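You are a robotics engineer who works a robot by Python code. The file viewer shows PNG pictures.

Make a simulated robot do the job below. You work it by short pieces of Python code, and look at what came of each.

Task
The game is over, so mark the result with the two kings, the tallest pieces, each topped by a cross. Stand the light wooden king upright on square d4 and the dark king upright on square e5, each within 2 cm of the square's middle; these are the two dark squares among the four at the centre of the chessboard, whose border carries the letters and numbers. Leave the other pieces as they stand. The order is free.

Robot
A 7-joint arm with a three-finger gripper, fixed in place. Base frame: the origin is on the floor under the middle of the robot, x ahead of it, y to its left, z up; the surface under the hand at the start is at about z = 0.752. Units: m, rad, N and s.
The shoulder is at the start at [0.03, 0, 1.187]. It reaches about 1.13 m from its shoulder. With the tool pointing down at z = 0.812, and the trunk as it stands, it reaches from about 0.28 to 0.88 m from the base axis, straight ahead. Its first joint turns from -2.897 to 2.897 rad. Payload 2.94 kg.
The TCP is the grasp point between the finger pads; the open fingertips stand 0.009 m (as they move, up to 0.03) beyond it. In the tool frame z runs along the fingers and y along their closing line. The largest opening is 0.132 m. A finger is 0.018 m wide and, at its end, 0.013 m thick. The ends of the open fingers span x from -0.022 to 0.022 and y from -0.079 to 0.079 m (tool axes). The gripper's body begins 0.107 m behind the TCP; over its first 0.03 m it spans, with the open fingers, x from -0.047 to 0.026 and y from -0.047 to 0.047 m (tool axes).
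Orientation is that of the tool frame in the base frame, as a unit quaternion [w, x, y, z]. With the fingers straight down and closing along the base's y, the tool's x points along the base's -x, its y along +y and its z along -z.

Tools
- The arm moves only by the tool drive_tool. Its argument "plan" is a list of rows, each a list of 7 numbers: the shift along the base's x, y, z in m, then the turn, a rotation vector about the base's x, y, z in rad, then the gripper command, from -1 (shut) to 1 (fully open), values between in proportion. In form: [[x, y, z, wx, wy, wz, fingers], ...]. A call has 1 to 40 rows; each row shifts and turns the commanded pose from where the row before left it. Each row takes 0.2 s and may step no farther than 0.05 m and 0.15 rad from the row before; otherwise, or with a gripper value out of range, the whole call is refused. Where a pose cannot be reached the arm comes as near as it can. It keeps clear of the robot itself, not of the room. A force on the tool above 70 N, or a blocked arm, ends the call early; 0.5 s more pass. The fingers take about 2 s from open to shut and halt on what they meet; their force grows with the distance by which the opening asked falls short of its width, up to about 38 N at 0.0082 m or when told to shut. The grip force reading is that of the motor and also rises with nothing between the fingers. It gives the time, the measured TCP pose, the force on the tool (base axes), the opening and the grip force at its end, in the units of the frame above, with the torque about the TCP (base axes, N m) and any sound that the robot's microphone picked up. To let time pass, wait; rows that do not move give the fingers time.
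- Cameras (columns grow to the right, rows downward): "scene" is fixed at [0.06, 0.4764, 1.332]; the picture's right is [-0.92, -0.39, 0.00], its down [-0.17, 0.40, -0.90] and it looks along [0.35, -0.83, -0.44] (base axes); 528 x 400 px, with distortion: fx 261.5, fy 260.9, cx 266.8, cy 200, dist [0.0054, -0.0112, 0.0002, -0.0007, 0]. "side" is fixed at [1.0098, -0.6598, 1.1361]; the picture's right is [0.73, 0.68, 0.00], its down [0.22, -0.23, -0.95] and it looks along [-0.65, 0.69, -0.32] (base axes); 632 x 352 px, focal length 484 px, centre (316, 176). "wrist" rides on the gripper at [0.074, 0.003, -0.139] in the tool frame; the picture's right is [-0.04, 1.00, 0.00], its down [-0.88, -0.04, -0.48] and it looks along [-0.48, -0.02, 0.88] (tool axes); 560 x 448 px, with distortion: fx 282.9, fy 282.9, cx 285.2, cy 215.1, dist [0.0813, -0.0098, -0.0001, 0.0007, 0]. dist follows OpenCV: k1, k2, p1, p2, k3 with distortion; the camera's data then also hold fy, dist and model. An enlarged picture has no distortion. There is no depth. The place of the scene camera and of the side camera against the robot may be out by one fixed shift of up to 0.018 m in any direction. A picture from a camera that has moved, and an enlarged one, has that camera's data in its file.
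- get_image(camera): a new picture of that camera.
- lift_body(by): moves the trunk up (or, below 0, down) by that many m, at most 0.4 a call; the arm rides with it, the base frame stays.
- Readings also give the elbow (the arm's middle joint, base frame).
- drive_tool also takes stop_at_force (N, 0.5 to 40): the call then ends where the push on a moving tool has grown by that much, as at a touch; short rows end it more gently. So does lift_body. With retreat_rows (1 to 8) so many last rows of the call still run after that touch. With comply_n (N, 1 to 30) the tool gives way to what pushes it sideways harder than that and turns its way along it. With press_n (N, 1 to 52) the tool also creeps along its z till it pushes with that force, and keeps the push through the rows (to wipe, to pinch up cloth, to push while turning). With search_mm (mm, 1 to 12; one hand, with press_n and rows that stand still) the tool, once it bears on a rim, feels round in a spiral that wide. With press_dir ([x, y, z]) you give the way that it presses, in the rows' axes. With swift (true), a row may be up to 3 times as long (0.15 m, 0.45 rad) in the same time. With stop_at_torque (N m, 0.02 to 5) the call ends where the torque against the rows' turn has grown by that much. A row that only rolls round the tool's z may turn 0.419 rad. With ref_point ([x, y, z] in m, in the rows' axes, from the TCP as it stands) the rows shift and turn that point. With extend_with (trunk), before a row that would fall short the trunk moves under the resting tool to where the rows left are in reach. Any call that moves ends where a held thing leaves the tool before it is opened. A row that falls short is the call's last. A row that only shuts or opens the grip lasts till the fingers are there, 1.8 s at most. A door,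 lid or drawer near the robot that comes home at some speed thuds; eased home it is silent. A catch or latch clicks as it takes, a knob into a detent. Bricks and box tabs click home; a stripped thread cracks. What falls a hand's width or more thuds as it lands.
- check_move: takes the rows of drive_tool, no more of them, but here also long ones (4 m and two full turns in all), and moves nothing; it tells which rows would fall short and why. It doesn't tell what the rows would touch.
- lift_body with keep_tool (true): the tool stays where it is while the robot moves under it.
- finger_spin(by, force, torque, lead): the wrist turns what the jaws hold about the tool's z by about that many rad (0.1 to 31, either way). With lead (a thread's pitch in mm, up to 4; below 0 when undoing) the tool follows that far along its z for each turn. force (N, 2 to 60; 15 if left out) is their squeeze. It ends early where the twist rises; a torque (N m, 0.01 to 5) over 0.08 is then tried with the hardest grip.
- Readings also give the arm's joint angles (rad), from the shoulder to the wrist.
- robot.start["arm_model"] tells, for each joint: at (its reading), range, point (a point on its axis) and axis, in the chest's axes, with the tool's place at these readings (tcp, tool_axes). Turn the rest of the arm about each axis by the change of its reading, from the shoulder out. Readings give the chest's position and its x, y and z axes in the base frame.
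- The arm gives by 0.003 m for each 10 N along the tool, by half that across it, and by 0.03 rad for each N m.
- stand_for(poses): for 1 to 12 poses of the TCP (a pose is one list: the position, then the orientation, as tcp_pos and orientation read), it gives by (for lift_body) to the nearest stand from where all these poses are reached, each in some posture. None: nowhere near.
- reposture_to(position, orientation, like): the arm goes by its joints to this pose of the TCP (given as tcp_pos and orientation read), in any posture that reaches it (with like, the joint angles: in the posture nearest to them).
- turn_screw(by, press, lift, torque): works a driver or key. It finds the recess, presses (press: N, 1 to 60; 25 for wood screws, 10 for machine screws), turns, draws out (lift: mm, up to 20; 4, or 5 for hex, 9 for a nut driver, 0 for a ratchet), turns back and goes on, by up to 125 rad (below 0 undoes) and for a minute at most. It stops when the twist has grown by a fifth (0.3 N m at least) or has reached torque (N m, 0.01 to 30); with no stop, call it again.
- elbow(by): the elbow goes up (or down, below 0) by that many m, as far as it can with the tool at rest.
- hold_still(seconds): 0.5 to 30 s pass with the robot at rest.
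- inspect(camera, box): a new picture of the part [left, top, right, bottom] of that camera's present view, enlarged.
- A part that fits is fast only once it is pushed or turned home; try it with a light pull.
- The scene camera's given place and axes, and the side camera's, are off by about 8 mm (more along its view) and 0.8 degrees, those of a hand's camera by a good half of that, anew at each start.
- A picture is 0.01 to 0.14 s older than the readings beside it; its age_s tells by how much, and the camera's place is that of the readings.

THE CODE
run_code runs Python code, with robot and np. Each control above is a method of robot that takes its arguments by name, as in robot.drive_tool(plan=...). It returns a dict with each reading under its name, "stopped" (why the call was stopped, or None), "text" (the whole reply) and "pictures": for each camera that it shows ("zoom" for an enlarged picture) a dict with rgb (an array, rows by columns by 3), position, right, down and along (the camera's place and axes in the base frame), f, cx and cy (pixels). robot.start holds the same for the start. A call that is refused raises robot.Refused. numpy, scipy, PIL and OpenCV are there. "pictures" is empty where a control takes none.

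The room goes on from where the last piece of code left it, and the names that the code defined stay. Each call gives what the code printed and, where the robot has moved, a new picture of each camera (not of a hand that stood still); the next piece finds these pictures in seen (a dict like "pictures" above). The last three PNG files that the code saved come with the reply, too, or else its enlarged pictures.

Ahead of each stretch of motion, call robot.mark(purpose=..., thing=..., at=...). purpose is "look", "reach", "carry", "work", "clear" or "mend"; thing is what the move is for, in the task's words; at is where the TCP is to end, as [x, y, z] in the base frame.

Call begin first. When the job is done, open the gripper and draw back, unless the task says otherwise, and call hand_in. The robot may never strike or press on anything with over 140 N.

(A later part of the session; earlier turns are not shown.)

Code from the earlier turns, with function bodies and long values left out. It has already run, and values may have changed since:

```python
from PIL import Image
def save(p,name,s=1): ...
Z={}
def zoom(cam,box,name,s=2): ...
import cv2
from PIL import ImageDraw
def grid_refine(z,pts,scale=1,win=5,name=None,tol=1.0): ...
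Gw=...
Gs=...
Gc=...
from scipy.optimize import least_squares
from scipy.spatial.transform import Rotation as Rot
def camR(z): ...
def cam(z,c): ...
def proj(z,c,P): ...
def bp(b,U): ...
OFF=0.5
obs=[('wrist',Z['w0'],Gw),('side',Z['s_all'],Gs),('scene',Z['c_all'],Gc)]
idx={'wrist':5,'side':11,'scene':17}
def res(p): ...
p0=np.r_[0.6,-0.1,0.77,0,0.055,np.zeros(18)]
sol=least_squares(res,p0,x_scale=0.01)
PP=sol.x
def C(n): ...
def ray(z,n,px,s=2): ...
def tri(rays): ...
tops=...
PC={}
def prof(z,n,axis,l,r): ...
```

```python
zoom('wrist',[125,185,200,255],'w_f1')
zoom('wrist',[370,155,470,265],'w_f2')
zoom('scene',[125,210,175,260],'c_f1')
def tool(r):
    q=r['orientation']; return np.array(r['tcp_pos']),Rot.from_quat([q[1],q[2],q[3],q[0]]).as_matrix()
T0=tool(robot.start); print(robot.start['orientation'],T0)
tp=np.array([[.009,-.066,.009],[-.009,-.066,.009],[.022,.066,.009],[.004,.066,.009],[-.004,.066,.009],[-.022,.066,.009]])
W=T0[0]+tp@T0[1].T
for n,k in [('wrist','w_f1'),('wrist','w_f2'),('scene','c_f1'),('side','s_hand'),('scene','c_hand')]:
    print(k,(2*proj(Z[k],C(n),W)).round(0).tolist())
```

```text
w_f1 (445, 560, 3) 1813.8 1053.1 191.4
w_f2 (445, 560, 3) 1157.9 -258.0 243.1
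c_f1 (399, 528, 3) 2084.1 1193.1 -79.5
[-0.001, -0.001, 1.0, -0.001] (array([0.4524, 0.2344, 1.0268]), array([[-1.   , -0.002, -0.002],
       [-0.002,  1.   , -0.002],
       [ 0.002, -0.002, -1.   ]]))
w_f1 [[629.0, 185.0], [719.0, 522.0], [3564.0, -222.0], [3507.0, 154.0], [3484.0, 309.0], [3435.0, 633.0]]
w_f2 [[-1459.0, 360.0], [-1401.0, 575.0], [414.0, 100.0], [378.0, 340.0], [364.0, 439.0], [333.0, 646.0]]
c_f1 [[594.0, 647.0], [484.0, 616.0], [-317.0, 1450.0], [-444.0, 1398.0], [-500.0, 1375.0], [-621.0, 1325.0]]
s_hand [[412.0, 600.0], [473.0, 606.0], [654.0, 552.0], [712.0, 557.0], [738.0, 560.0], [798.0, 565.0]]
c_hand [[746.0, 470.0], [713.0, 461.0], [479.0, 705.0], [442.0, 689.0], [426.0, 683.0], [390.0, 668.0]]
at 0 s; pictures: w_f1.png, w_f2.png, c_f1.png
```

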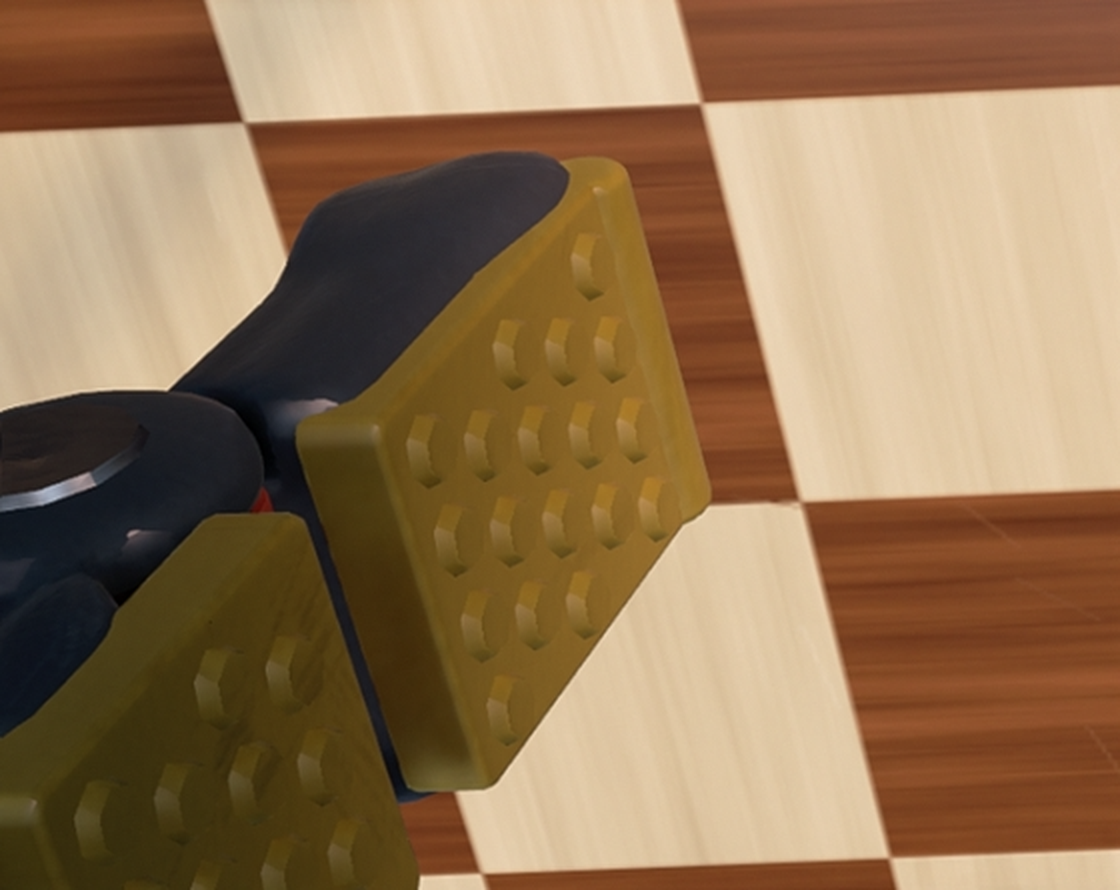

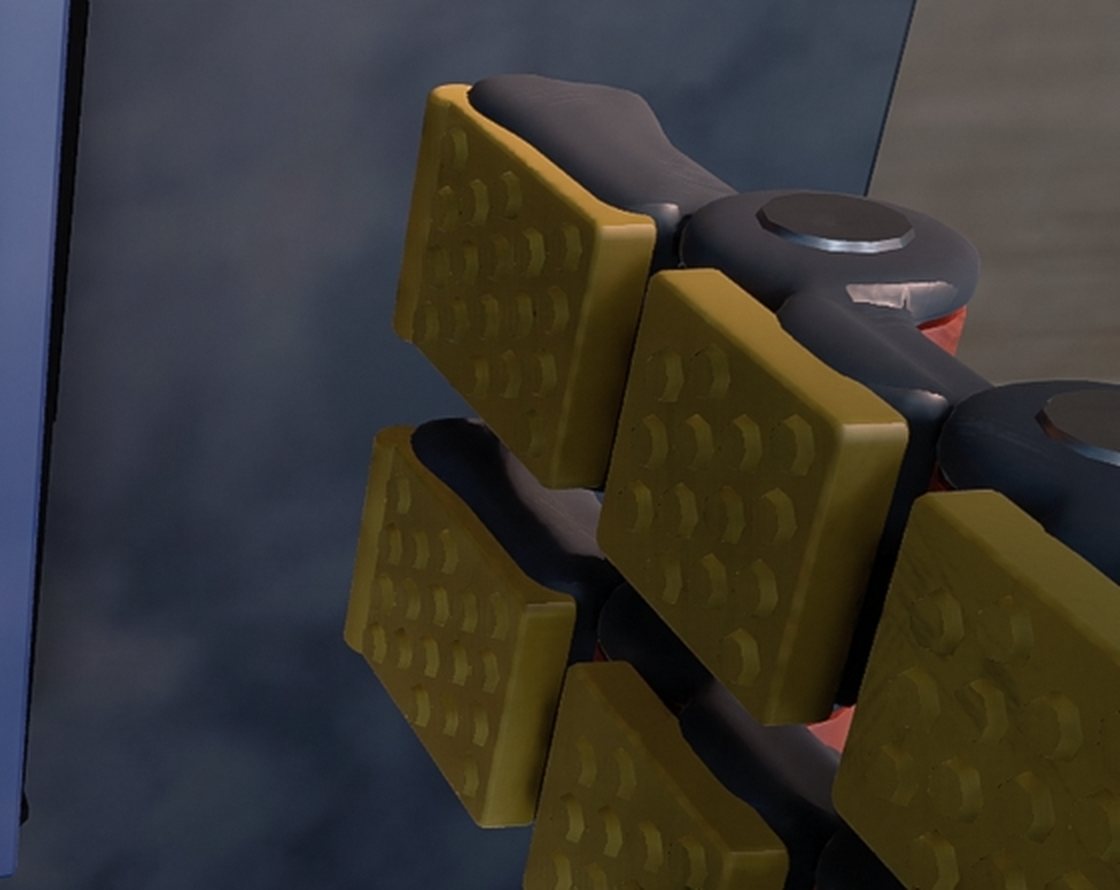

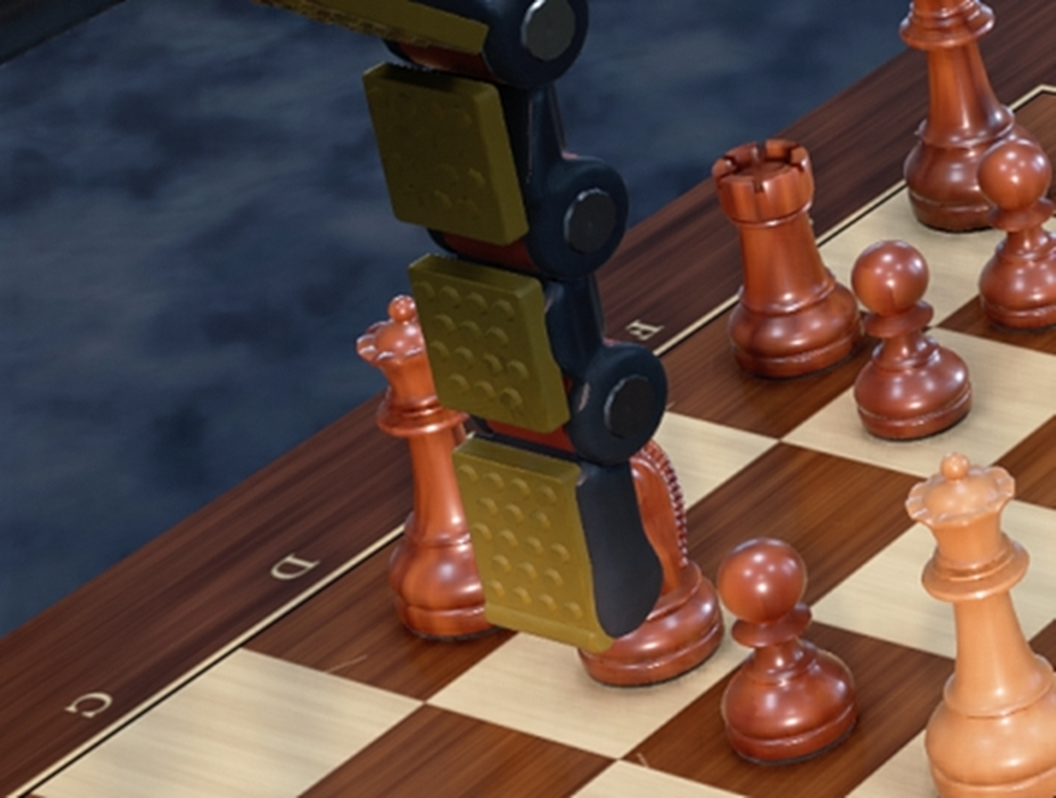

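```python
known=[('wrist',Z['w_f1'],W[:2],[(624,163),(713,505)],6),('wrist',Z['w_f2'],W[2:],[(430,87),(392,335),(376,429),(343,643)],4),
       ('scene',Z['c_f1'],W[:2],[(598,654),(487,622)],3),('side',Z['s_hand'],W[2:],[(656,554),(716,558),(741,562),(802,567)],1.5)]
def res2(p):
    r=list(res(p))
    for n,z,P,px,s in known:
        r+=list(((2*proj(z,p[idx[n]:idx[n]+6],P)-np.array(px))/s).ravel())
    return np.array(r)
def solve():
    global PP
    sol=least_squares(res2,PP,x_scale=0.01); PP=sol.x
    print(PP[:5],PP[5:].reshape(3,6),sol.cost,len(sol.fun),np.sqrt(np.diag(np.linalg.inv(sol.jac.T@sol.jac)))[:5])
    for k,(a,b) in tops.items():
        PC[k],e=tri([ray(Z['s_all'],'side',a),ray(Z['c_all'],'scene',b)])
    print({k:PC[k] for k in ['wK','bK','wQ','wB']})
solve()
def onplane(r,T,ax,val):
    p,d=r; p=T[1].T@(p-T[0]); d=T[1].T@d; return p+d*(val-p[ax])/d[ax]
for px in [(741,562),(748,465),(752,438),(759,366),(762,337),(767,262)]:
    print(onplane(ray(Z['s_hand'],'side',px),T0,1,0.066))
for px in [(598,654),(562,485),(553,432),(520,293),(508,246),(475,98)]:
    print(onplane(ray(Z['c_f1'],'scene',px),T0,1,-0.066))
print('joints')
for px in [(630,403),(591,218),(549,27),(667,395)]:
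    print(onplane(ray(Z['c_f1'],'scene',px),T0,0,0.010))
for px in [(405,675),(380,608),(350,538),(460,352)]:
    print(onplane(ray(Z['c_hand'],'scene',px),T0,0,0.023))
Rdown=np.diag([-1.,1,-1])
def Ryaw(a): return Rot.from_euler('z',a).as_matrix()@Rdown
def quat(R): q=Rot.from_matrix(R).as_quat(); return [q[3],q[0],q[1],q[2]]
for a in (0,-1.57,1.57,-0.8):
    print(a,robot.stand_for(poses=[[0.378,-0.152,0.84]+quat(Ryaw(0)),[0.572,-0.074,0.84]+quat(Ryaw(0)),[0.794,-0.266,0.84]+quat(Ryaw(a)),[0.794,-0.266,0.94]+quat(Ryaw(a)),[0.627,-0.129,0.84]+quat(Ryaw(a))])['text'])
```

```text
[ 0.5988 -0.0978  0.7745  0.0016  0.0545] [[-0.0007 -0.0005 -0.0018 -0.0007  0.0041  0.0011]
 [ 0.0094 -0.003   0.0005 -0.0075 -0.0067 -0.0002]
 [-0.0083  0.0031  0.0173  0.0098 -0.0082  0.0195]] 23.924804267452284 174 [0.0009 0.001  0.0009 0.0017 0.0002]
{'wK': array([ 0.38  , -0.1493,  0.8689]), 'bK': array([ 0.7922, -0.2608,  0.868 ]), 'wQ': array([ 0.6256, -0.072 ,  0.8524]), 'wB': array([ 0.5126, -0.072 ,  0.8409])}
[-0.0039  0.066   0.0091]
[-0.0038  0.066  -0.0158]
[-0.0044  0.066  -0.0227]
[-0.0049  0.066  -0.041 ]
[-0.0051  0.066  -0.0482]
[-0.0049  0.066  -0.0669]
[ 0.0089 -0.066   0.0092]
[ 0.01   -0.066  -0.0158]
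[ 0.0108 -0.066  -0.0235]
[ 0.0111 -0.066  -0.0429]
[ 0.0111 -0.066  -0.0493]
[ 0.0118 -0.066  -0.0691]
joints
[ 0.01   -0.0782 -0.02  ]
[ 0.01   -0.079  -0.0456]
[ 0.01   -0.0796 -0.0711]
[ 0.01   -0.0838 -0.0177]
[ 0.023   0.0806 -0.0203]
[ 0.023   0.0796 -0.0459]
[ 0.023   0.0795 -0.0719]
[ 0.023   0.0338 -0.1082]
0 by: 0.0
-1.57 by: 0.0
1.57 by: 0.0
-0.8 by: 0.0
at 0 s; pictures: scene, wrist, side
```

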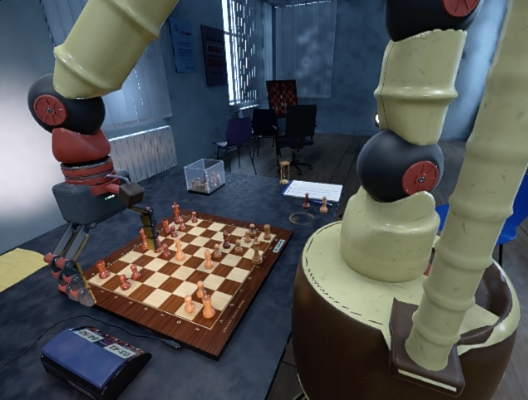

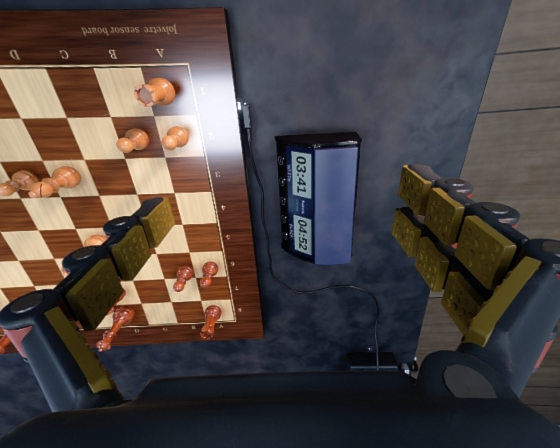

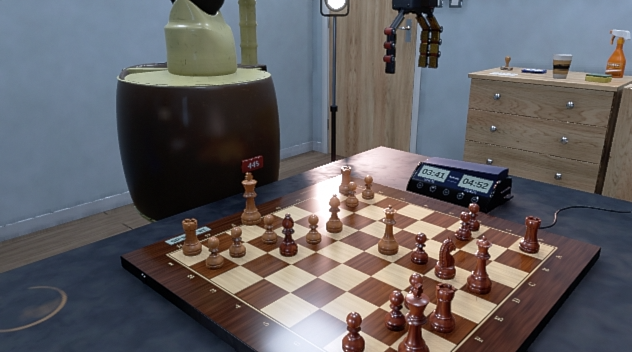

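```python
from math import comb
last=robot.start
def gcmd(w): return float(np.clip(2*w/0.132-1,-1,1))
def bez(ctrl,n=200):
    ctrl=np.array(ctrl,float); k=len(ctrl)-1; t=np.linspace(0,1,n)[:,None]
    return sum(comb(k,i)*t**i*(1-t)**(k-i)*ctrl[i] for i in range(k+1))
def rounded(pts,r):
    pts=[np.array(p,float) for p in pts]; out=[pts[0][None]]
    r=np.broadcast_to(r,(max(len(pts)-2,1),))
    for a,b,c,rr in zip(pts,pts[1:],pts[2:],r):
        la,lc=np.linalg.norm(a-b),np.linalg.norm(c-b)
        out.append(bez([b+(a-b)*min(rr/la,1),b,b+(c-b)*min(rr/lc,1)],40))
    out.append(pts[-1][None]); return np.vstack(out)
def make(path,R0,R1,g0,g1,step=0.04,rot_span=(0,1),g_span=(0,1),ramp=2.5):
    s=np.r_[0,np.cumsum(np.linalg.norm(np.diff(path,axis=0),axis=1))]; L=s[-1]
    rv=Rot.from_matrix(R1@R0.T).as_rotvec()
    for n in range(2,41):
        k=np.arange(n)+0.5; w=np.minimum(1,np.minimum(k,n-k)/ramp); f=np.r_[0,np.cumsum(w)/w.sum()]
        P=np.array([np.interp(f*L,s,path[:,i]) for i in range(3)]).T
        fr=np.clip((f-rot_span[0])/(rot_span[1]-rot_span[0]),0,1); fg=np.clip((f-g_span[0])/(g_span[1]-g_span[0]),0,1)
        if np.linalg.norm(np.diff(P,axis=0),axis=1).max()<=step and np.diff(fr).max()*np.linalg.norm(rv)<=0.148: break
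    return [list(map(float,np.r_[P[i+1]-P[i],rv*(fr[i+1]-fr[i]),gcmd(g0+(g1-g0)*fg[i+1])])) for i in range(n)]
def drive(plan,**kw):
    global last
    last=robot.drive_tool(plan=plan,**kw); print(last['text']); return last
p,R=tool(last)
goal=np.r_[PC['wK'][:2],0.925]
plan=make(rounded([p,[goal[0],goal[1],0.975],goal],0.05),R,Ryaw(0),0.132,0.052,step=0.048,g_span=(0,0.8))
print(len(plan),robot.check_move(plan=plan)['text'])
```

```text
12 every row is in reach
at 0 s; pictures: scene, wrist, side
```

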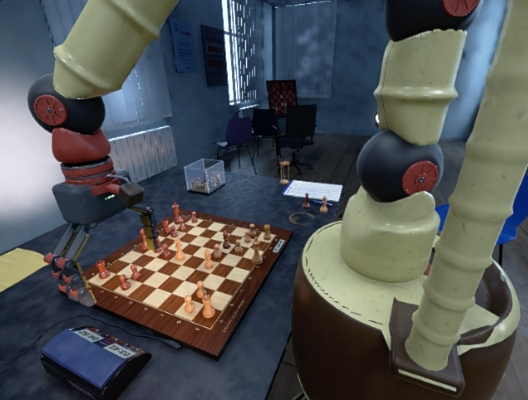

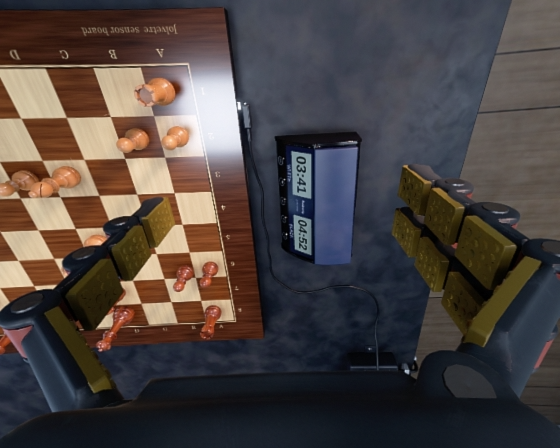

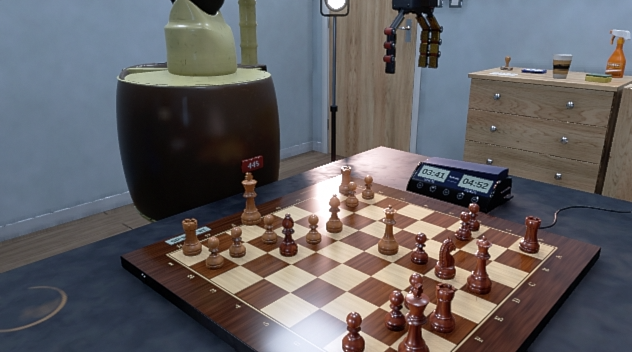

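```python
robot.mark(purpose='reach',thing='light wooden king',at=[float(goal[0]),float(goal[1]),0.842])
drive(plan)
zoom('side',[180,100,330,235],'s1')
zoom('wrist',[0,0,560,448],'w1')
zoom('wrist',[200,90,370,250],'w1z')
T1=tool(last)
def tips(r,ext=0.030):
    T=tool(r);h=r['opening']/2
    return T[0]+np.array([[.009,-h,ext],[-.009,-h,ext],[.022,h,ext],[.004,h,ext],[-.004,h,ext],[-.022,h,ext]])@T[1].T
for n,k in [('side','s1'),('wrist','w1z')]:
    print(k,(2*proj(Z[k],C(n),np.vstack([tips(last),PC['wK']]))).round(0).tolist())
```

```text
t: 3.4
tcp_pos: [0.379, -0.1486, 0.9252]
orientation: [-0.001, -0.002, 1.0, 0.003]
ft_force: [0.1, 1.5, 0.8]
torque: [-0.01, -0.03, 0.0]
opening: 0.0517
grasp_force: 0.1
joint angles: [0.412, -0.089, 0.817, 1.963, 0.01, 0.452, -0.424]
elbow: [0.177, -0.0647, 1.5522]
joints allow a turn about the tool's z of: [3.316, -2.443]
trunk travel left (down, up): [-0.251, 0.289]
chest position: [0.005, -0.0009, 1.1863]
chest axes: [[1.0, 0.0, -0.003], [0.0, 1.0, 0.0001], [0.003, -0.0001, 1.0]]
s1 (352, 632, 3) 1260.8 475.1 198.2
w1 (445, 560, 3) 293.5 284.9 214.4
w1z (445, 560, 3) 796.8 280.5 347.0
s1 [[516.0, 315.0], [551.0, 326.0], [613.0, 274.0], [647.0, 284.0], [662.0, 289.0], [698.0, 299.0], [599.0, 379.0]]
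w1z [[328.0, 504.0], [345.0, 644.0], [782.0, 374.0], [778.0, 525.0], [777.0, 588.0], [774.0, 720.0], [549.0, 493.0]]
at 3 s; pictures: scene, wrist, side, s1.png, w1.png, w1z.png
```

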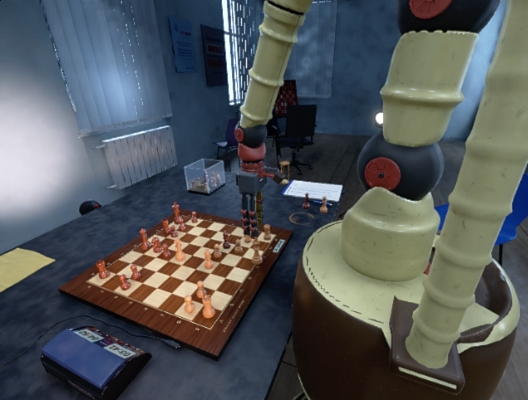

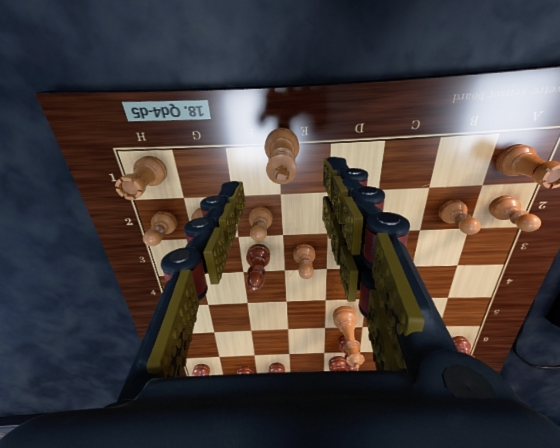

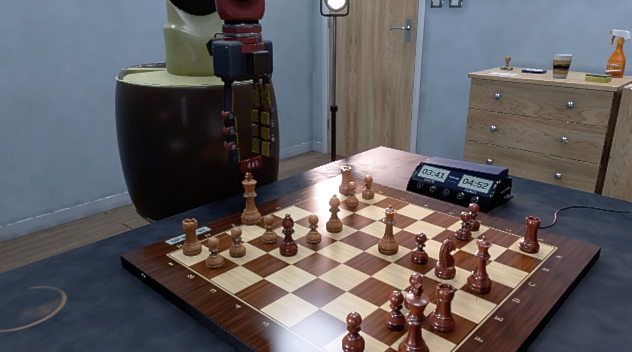

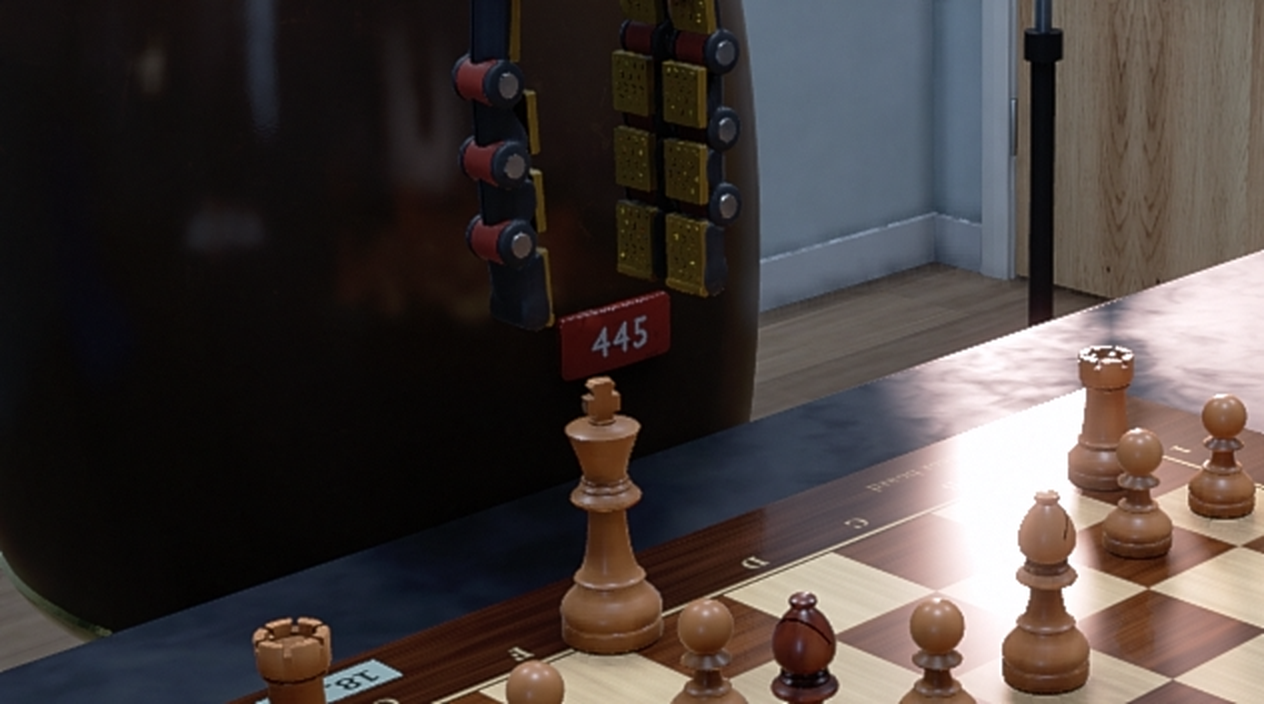

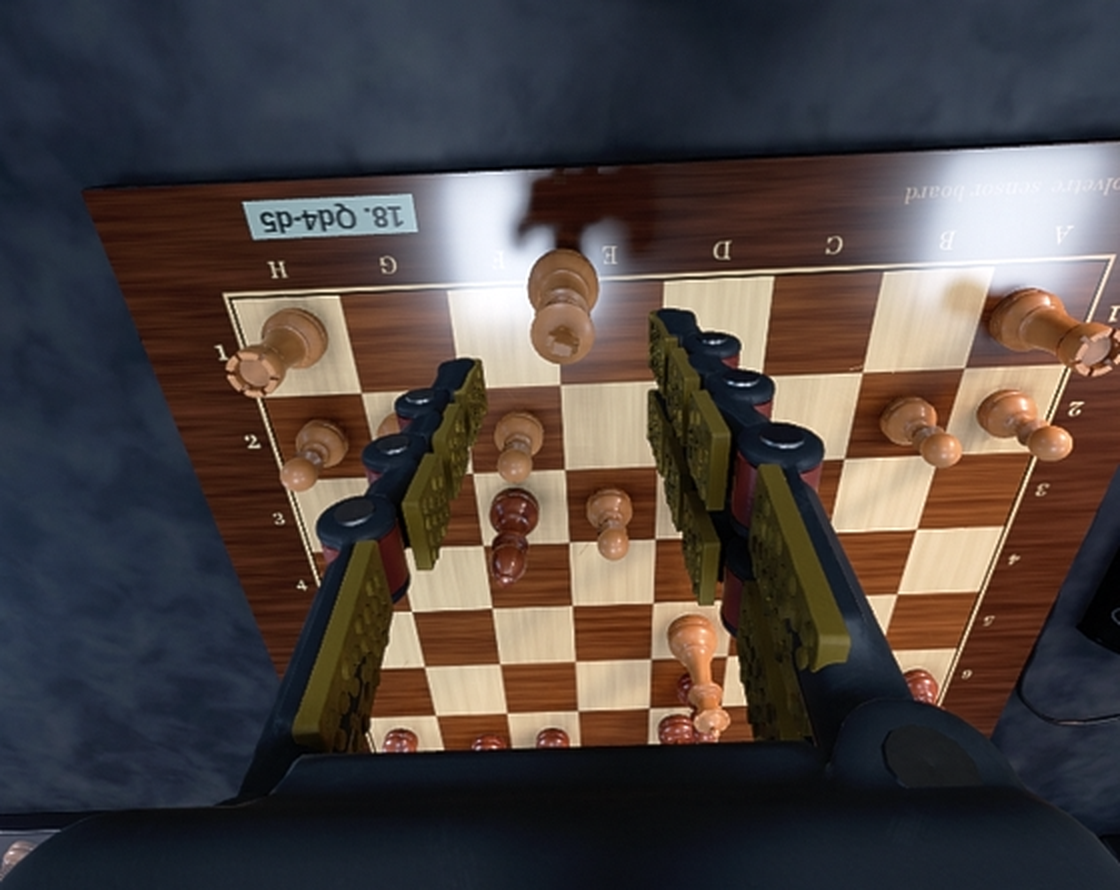

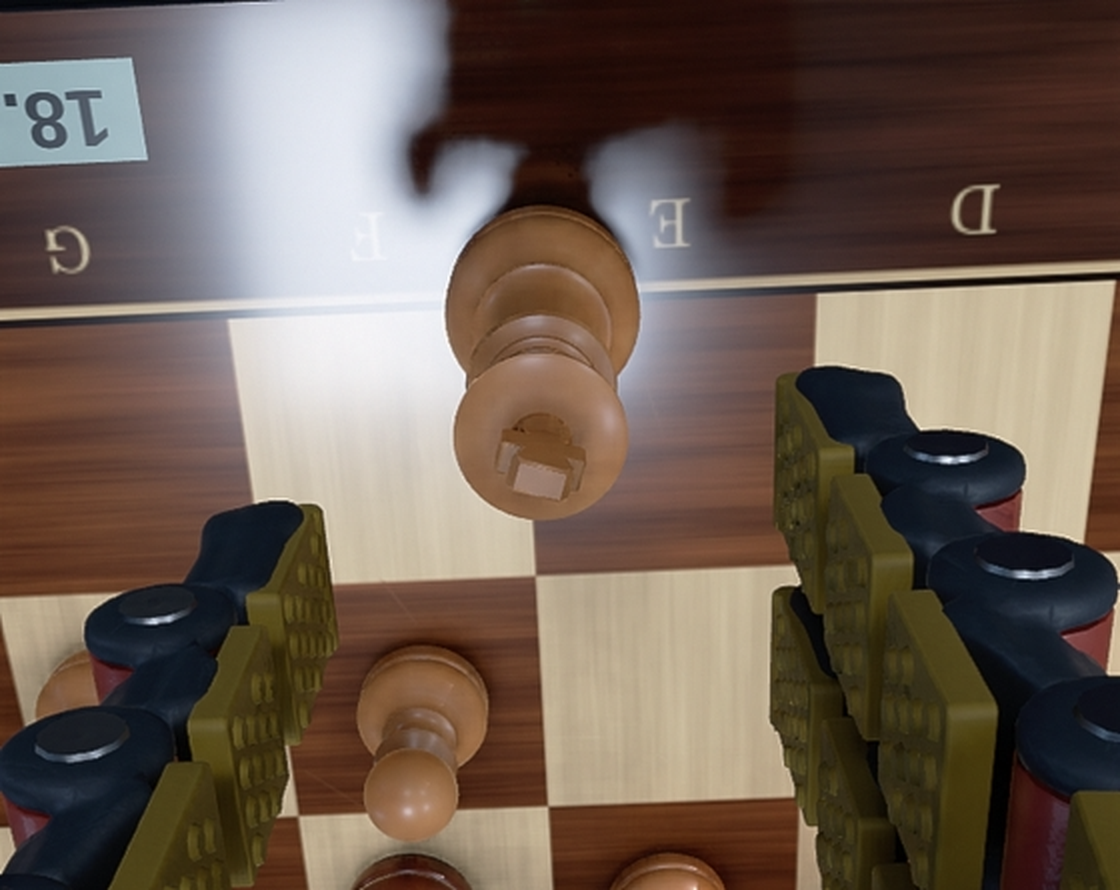

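```python
def auto_grid(z,n):
    U=[(1,1),(7,1),(1,7),(7,7),(4,4)]
    px=proj(z,C(n),bp(PP[:5],U))-0.5
    return grid_refine(z,list(zip(U,px)),1,4)
G1=auto_grid(Z['w1'],'wrist')
obs.append(('wrist',Z['w1'],G1))
solve()
X,e=tri([ray(Z['w1z'],'wrist',(539,481)),ray(Z['s1'],'side',(599,379))]);print(X,e)
def atz(r,z): p,d=r; return p+d*(z-p[2])/d[2]
print(atz(ray(Z['w1z'],'wrist',(539,481)),PP[2]+0.0945),atz(ray(Z['w1z'],'wrist',(541,436)),PP[2]+0.0772))
for px in [(616,273),(650,282),(666,286),(701,297)]: print(onplane(ray(Z['s1'],'side',px),T1,1,last['opening']/2))
for px in [(778,376),(774,524),(773,590),(770,720)]: print(onplane(ray(Z['w1z'],'wrist',px),T1,2,0.03))
for k,T in [('w0',T0),('w1',T1)]:
    print(T[1].T@(Z[k]['position']-T[0]),(T[1].T@camR(Z[k])).T)
```

```text
18 rms 0.1491115604480808
[ 0.5987 -0.0995  0.7735 -0.0003  0.0547] [[-0.0003 -0.0005 -0.0018 -0.0003  0.002   0.0025]
 [ 0.0067 -0.0022 -0.0032 -0.0075 -0.0051  0.0003]
 [-0.0085  0.003   0.015   0.01   -0.0059  0.02  ]] 30.664889182652153 210 [0.0002 0.0002 0.0002 0.0005 0.    ]
{'wK': array([ 0.379 , -0.1508,  0.8683]), 'bK': array([ 0.7926, -0.2635,  0.8674]), 'wQ': array([ 0.6257, -0.0736,  0.8516]), 'wB': array([ 0.5122, -0.0734,  0.8401])}
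[ 0.3785 -0.1505  0.8682] 4.325615700627713e-05
[ 0.3786 -0.1506  0.868 ] [ 0.3784 -0.1504  0.8507]
[0.023  0.0259 0.0305]
[0.005  0.0259 0.0301]
[-0.0033  0.0259  0.0298]
[-0.0211  0.0259  0.0301]
[0.0218 0.0255 0.03  ]
[0.0042 0.0254 0.03  ]
[-0.0042  0.0254  0.03  ]
[-0.0219  0.0254  0.03  ]
[ 0.0745  0.0047 -0.1398] [[-0.0463  0.9989  0.0008]
 [-0.8786 -0.0404 -0.4758]
 [-0.4752 -0.0228  0.8796]]
[ 0.0748  0.004  -0.14  ] [[-0.045   0.999   0.0014]
 [-0.8778 -0.0389 -0.4774]
 [-0.4768 -0.0227  0.8787]]
at 3 s; pictures: none, as the robot has not moved
```

```python
wK=np.array([0.3785,-0.1505]); zg=PP[2]+0.0665
p,R=tool(last); goal=np.r_[wK,zg]
robot.mark(purpose='reach',thing='light wooden king',at=list(map(float,goal)))
drive(make(np.array([p,goal]),R,Ryaw(0),0.052,0.046,step=0.03))
err=np.array(last['tcp_pos'])-goal; print(err)
if np.abs(err).max()<0.002:
    drive([[0,0,0,0,0,0,gcmd(0.019)],[0,0,0,0,0,0,gcmd(0.019)]])
zoom('side',[190,135,320,235],'s2')
zoom('wrist',[200,120,370,280],'w2z')
```

```text
t: 5.1
tcp_pos: [0.3814, -0.1513, 0.8421]
orientation: [0.002, 0.003, 1.0, -0.002]
ft_force: [-0.3, -0.5, 0.3]
torque: [0.0, 0.04, 0.02]
opening: 0.0477
grasp_force: 0.2
joint angles: [0.407, 0.065, 0.925, 1.876, -0.009, 0.265, -0.393]
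elbow: [0.2366, -0.0908, 1.4985]
joints allow a turn about the tool's z of: [3.316, -2.618]
trunk travel left (down, up): [-0.251, 0.289]
chest position: [0.0051, -0.0009, 1.1863]
chest axes: [[1.0, 0.0, -0.0032], [0.0, 1.0, 0.0001], [0.0032, -0.0001, 1.0]]
[ 0.0029 -0.0008  0.0021]
s2 (352, 632, 3) 1702.1 530.7 144.3
w2z (445, 560, 3) 793.2 280.5 264.1
at 5 s; pictures: scene, wrist, side, s2.png, w2z.png
```

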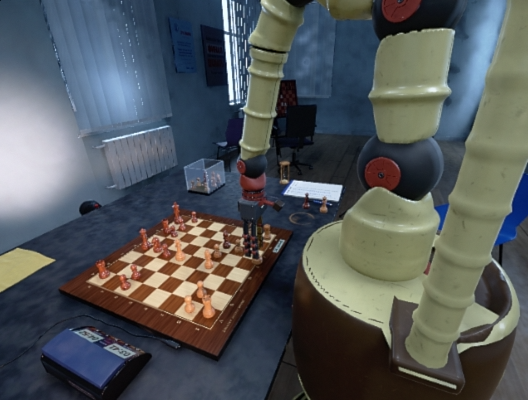

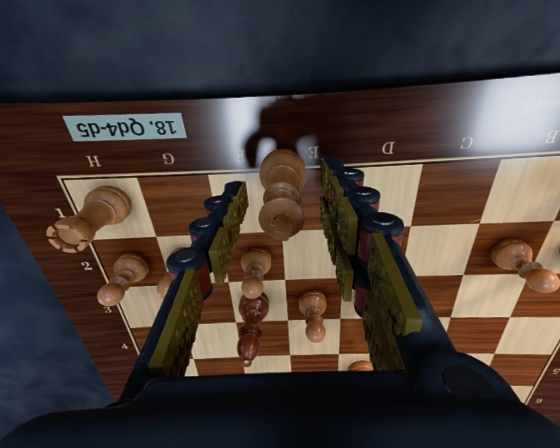

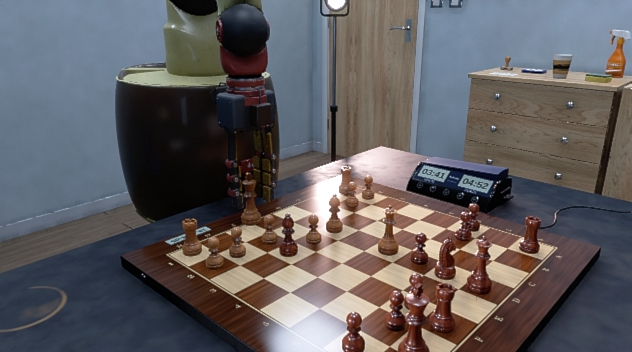

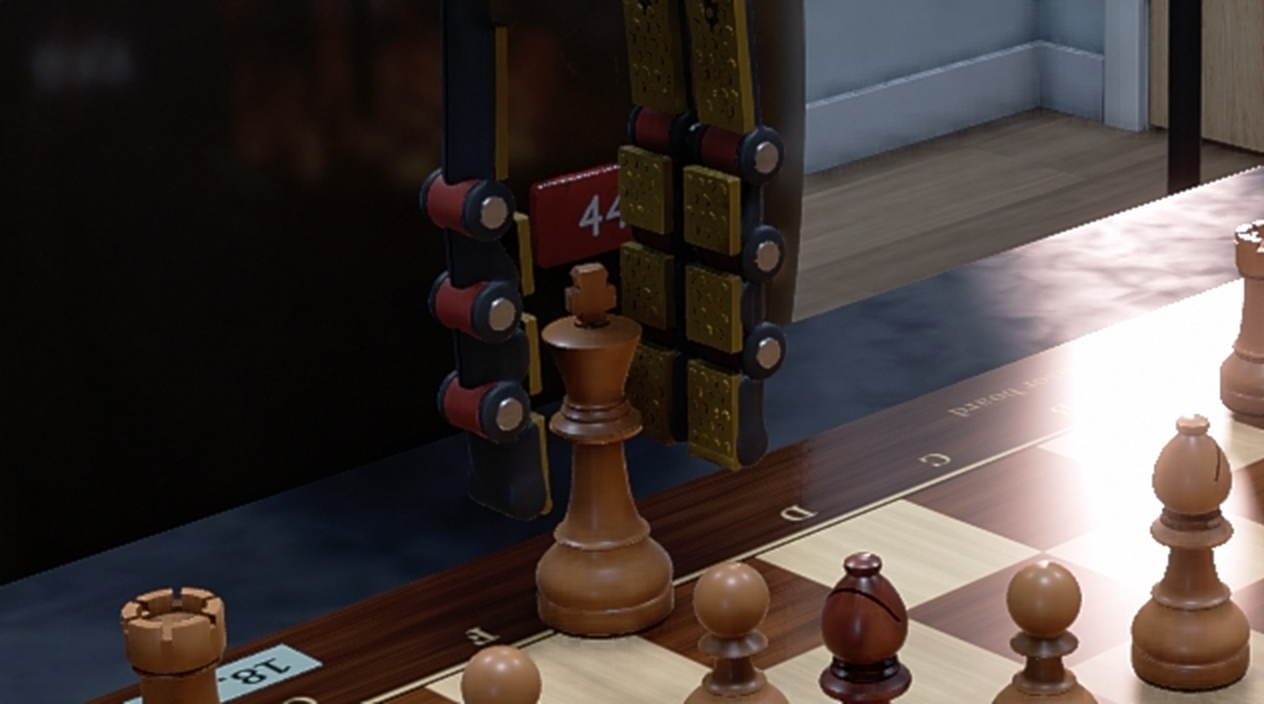

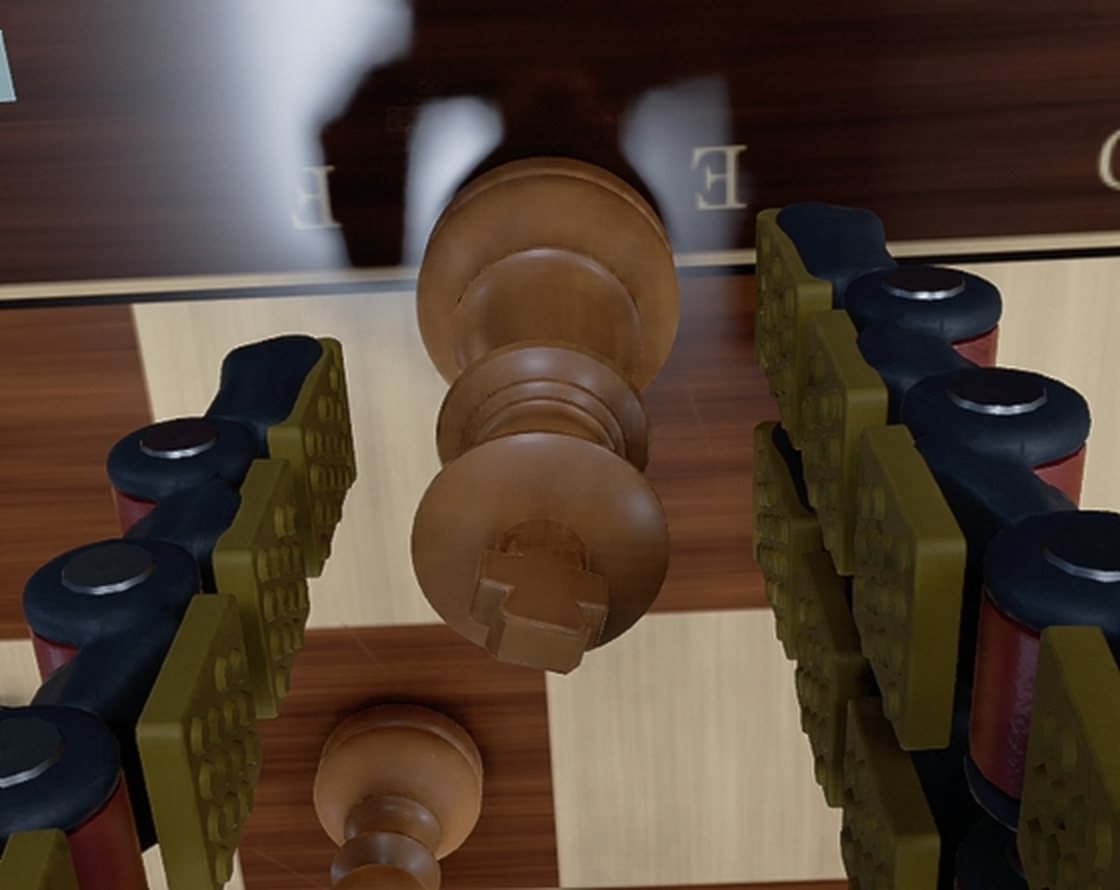

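```python
r=robot.get_image(camera='wrist'); print(r['text'], r.keys())
print(r['pictures']['wrist']['position'],Z['w2z']['position'],seen['wrist']['position'])
T2=tool(last)
X=atz(ray(Z['w2z'],'wrist',(540,545)),PP[2]+0.0772); print(X,T2[1].T@(X-T2[0]))
X,e=tri([ray(Z['w2z'],'wrist',(537,643)),ray(Z['s2'],'side',(588,266))]);print(X,e,T2[1].T@(X-T2[0]))
```

```text
taken dict_keys(['stopped', 'text', 'taken', 'pictures'])
[ 0.3048 -0.1444  0.9814] [ 0.3048 -0.1444  0.9814] [ 0.3048 -0.1444  0.9814]
[ 0.3775 -0.1508  0.8507] [ 0.0039  0.0004 -0.0086]
[ 0.378  -0.1504  0.8676] 0.0004874043941818918 [ 0.0033  0.0007 -0.0256]
at 5 s; pictures: none, as the robot has not moved
```

```python
drive([[-0.003,0.0006,-0.002,0,0,0,gcmd(0.040)],[0,0,0,0,0,0,gcmd(0.019)]])
zoom('side',[190,135,320,235],'s3')
zoom('wrist',[200,120,370,280],'w3z')
```

```text
t: 6.1
tcp_pos: [0.3769, -0.1501, 0.8401]
orientation: [0.002, 0.004, 1.0, -0.003]
ft_force: [-0.9, 0.5, -0.6]
torque: [0.03, -0.01, 0.01]
opening: 0.0229
grasp_force: 11.7
joint angles: [0.408, 0.065, 0.929, 1.88, -0.009, 0.26, -0.393]
elbow: [0.2372, -0.0874, 1.4972]
joints allow a turn about the tool's z of: [3.316, -2.618]
trunk travel left (down, up): [-0.251, 0.289]
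chest position: [0.0053, -0.0011, 1.1863]
chest axes: [[1.0, 0.0, -0.0033], [0.0, 1.0, 0.0003], [0.0033, -0.0003, 1.0]]
s3 (352, 632, 3) 1702.1 530.7 144.3
w3z (445, 560, 3) 793.2 280.5 264.1
at 6 s; pictures: scene, wrist, side, s3.png, w3z.png
```

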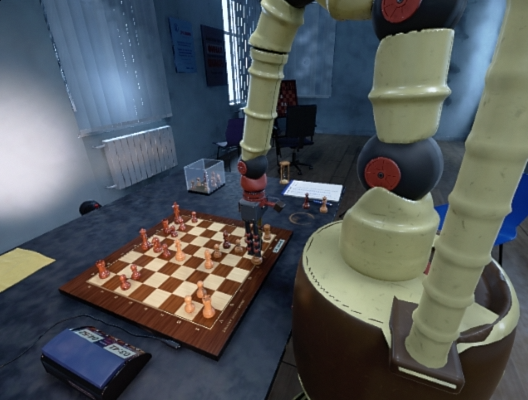

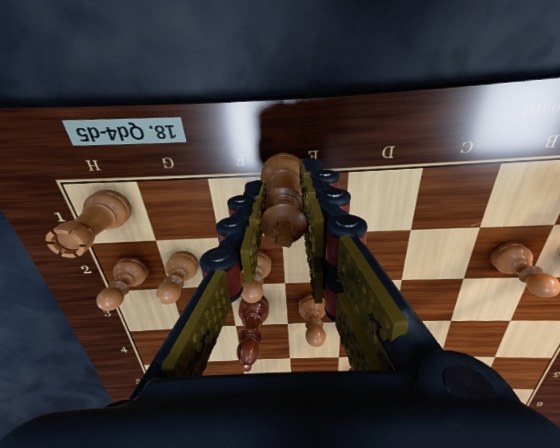

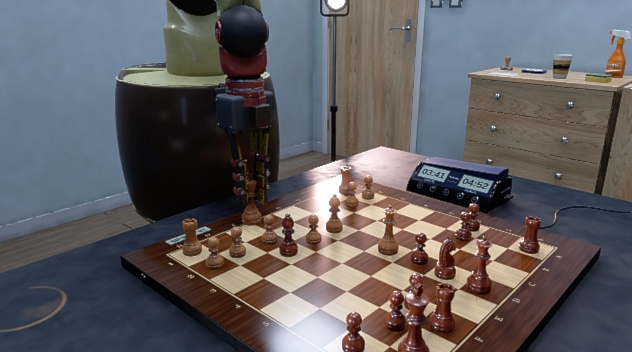

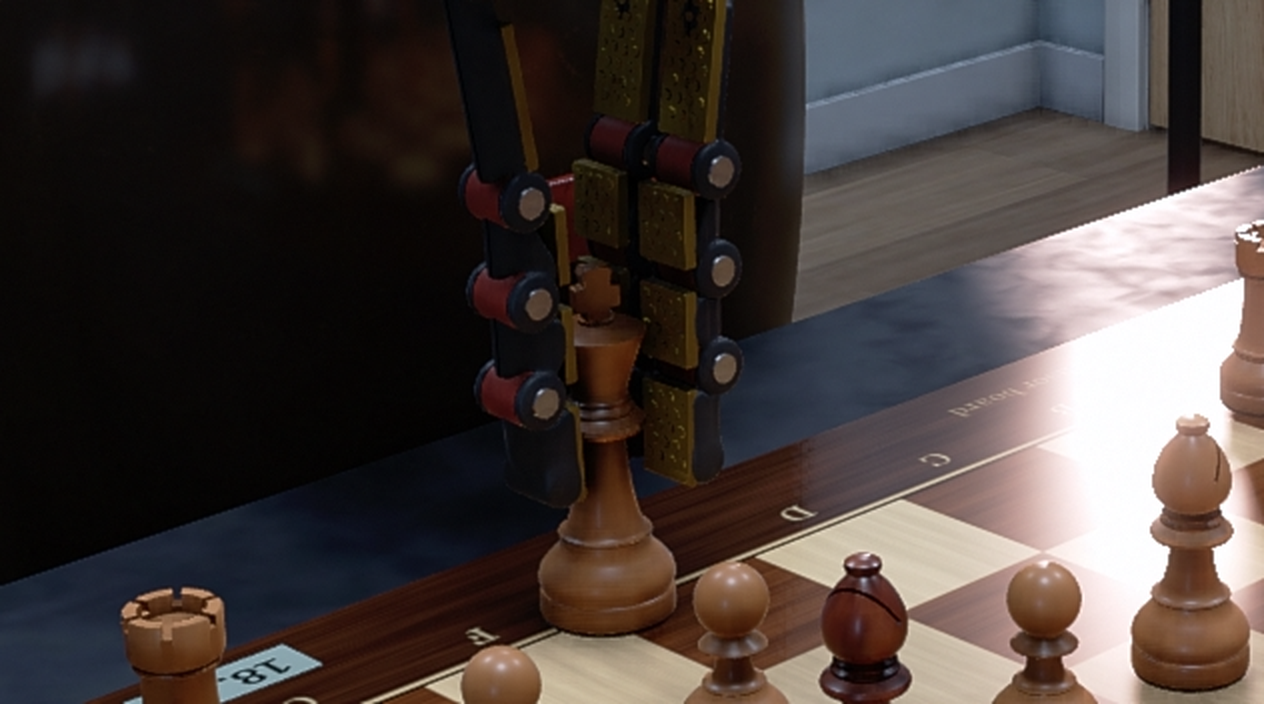

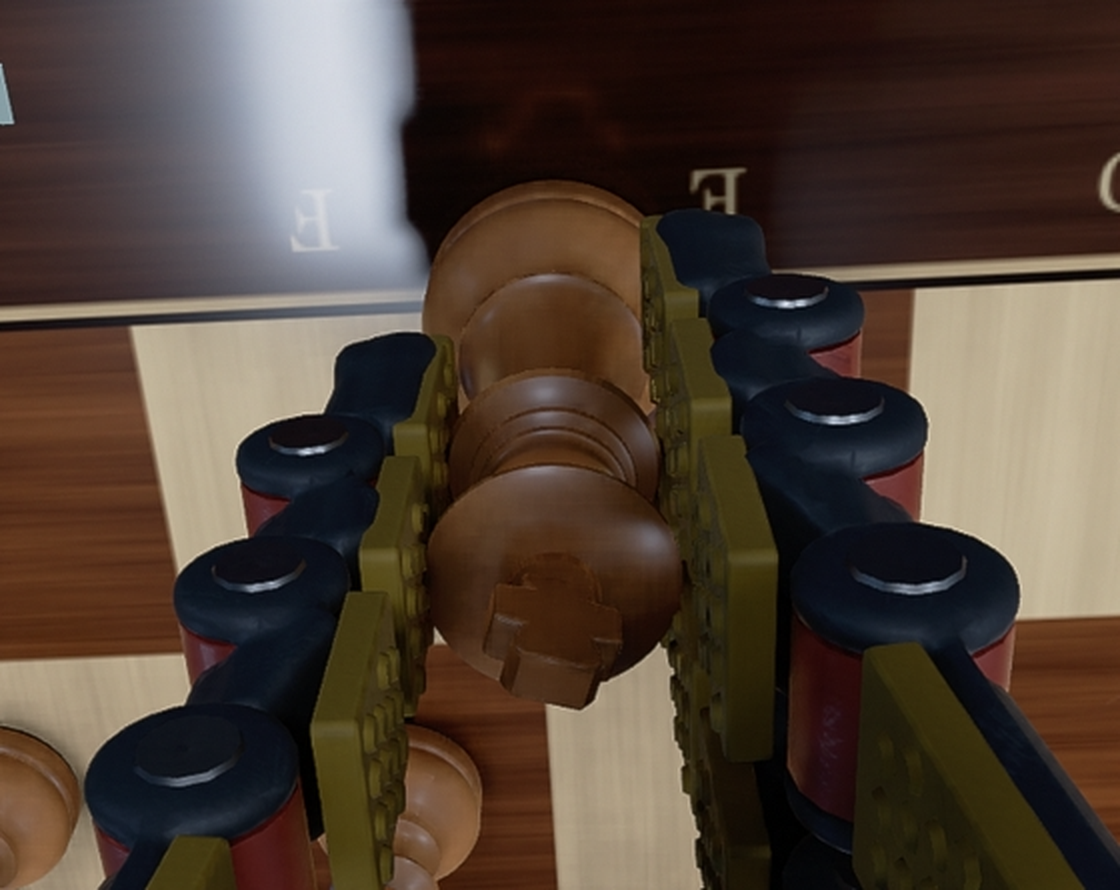

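```python
d4=bp(PP[:5],[3.5,3.5])[0]; e5=bp(PP[:5],[4.5,4.5])[0]
p,R=tool(last); zgw=p[2]
goal=np.r_[d4[:2]-[0.0005,0],zgw+0.012]
robot.mark(purpose='carry',thing='light wooden king',at=[float(goal[0]),float(goal[1]),float(zgw)])
plan=make(rounded([p,[p[0],p[1],zgw+0.105],[goal[0],goal[1],zgw+0.105],goal],[0.055,0.04]),R,R,0.018,0.018,step=0.032,ramp=3)
c=robot.check_move(plan=plan)['text']; print(len(plan),c)
if 'every row' in c: drive(plan)
zoom('side',[300,160,430,265],'s4')
zoom('wrist',[200,100,370,280],'w4z')
zoom('scene',[160,215,230,285],'c4')
```

```text
15 every row is in reach
t: 9.6
tcp_pos: [0.5707, -0.0722, 0.8522]
orientation: [0.003, 0.004, 1.0, -0.003]
ft_force: [0.5, -0.3, -0.2]
torque: [0.0, -0.02, -0.01]
opening: 0.0201
grasp_force: 8.0
joint angles: [0.133, 0.358, 0.744, 1.517, -0.009, 0.513, -0.119]
elbow: [0.3248, -0.0383, 1.4618]
joints allow a turn about the tool's z of: [3.142, -2.793]
trunk travel left (down, up): [-0.251, 0.289]
chest position: [0.0052, 0.0001, 1.1862]
chest axes: [[1.0, 0.0, -0.0048], [0.0, 1.0, -0.0004], [0.0048, 0.0004, 1.0]]
s4 (352, 632, 3) 1621.1 151.7 53.6
w4z (445, 560, 3) 707.0 280.5 283.9
c4 (399, 528, 3) 1488.9 672.1 -85.7
at 10 s; pictures: scene, wrist, side, s4.png, w4z.png, c4.png
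```

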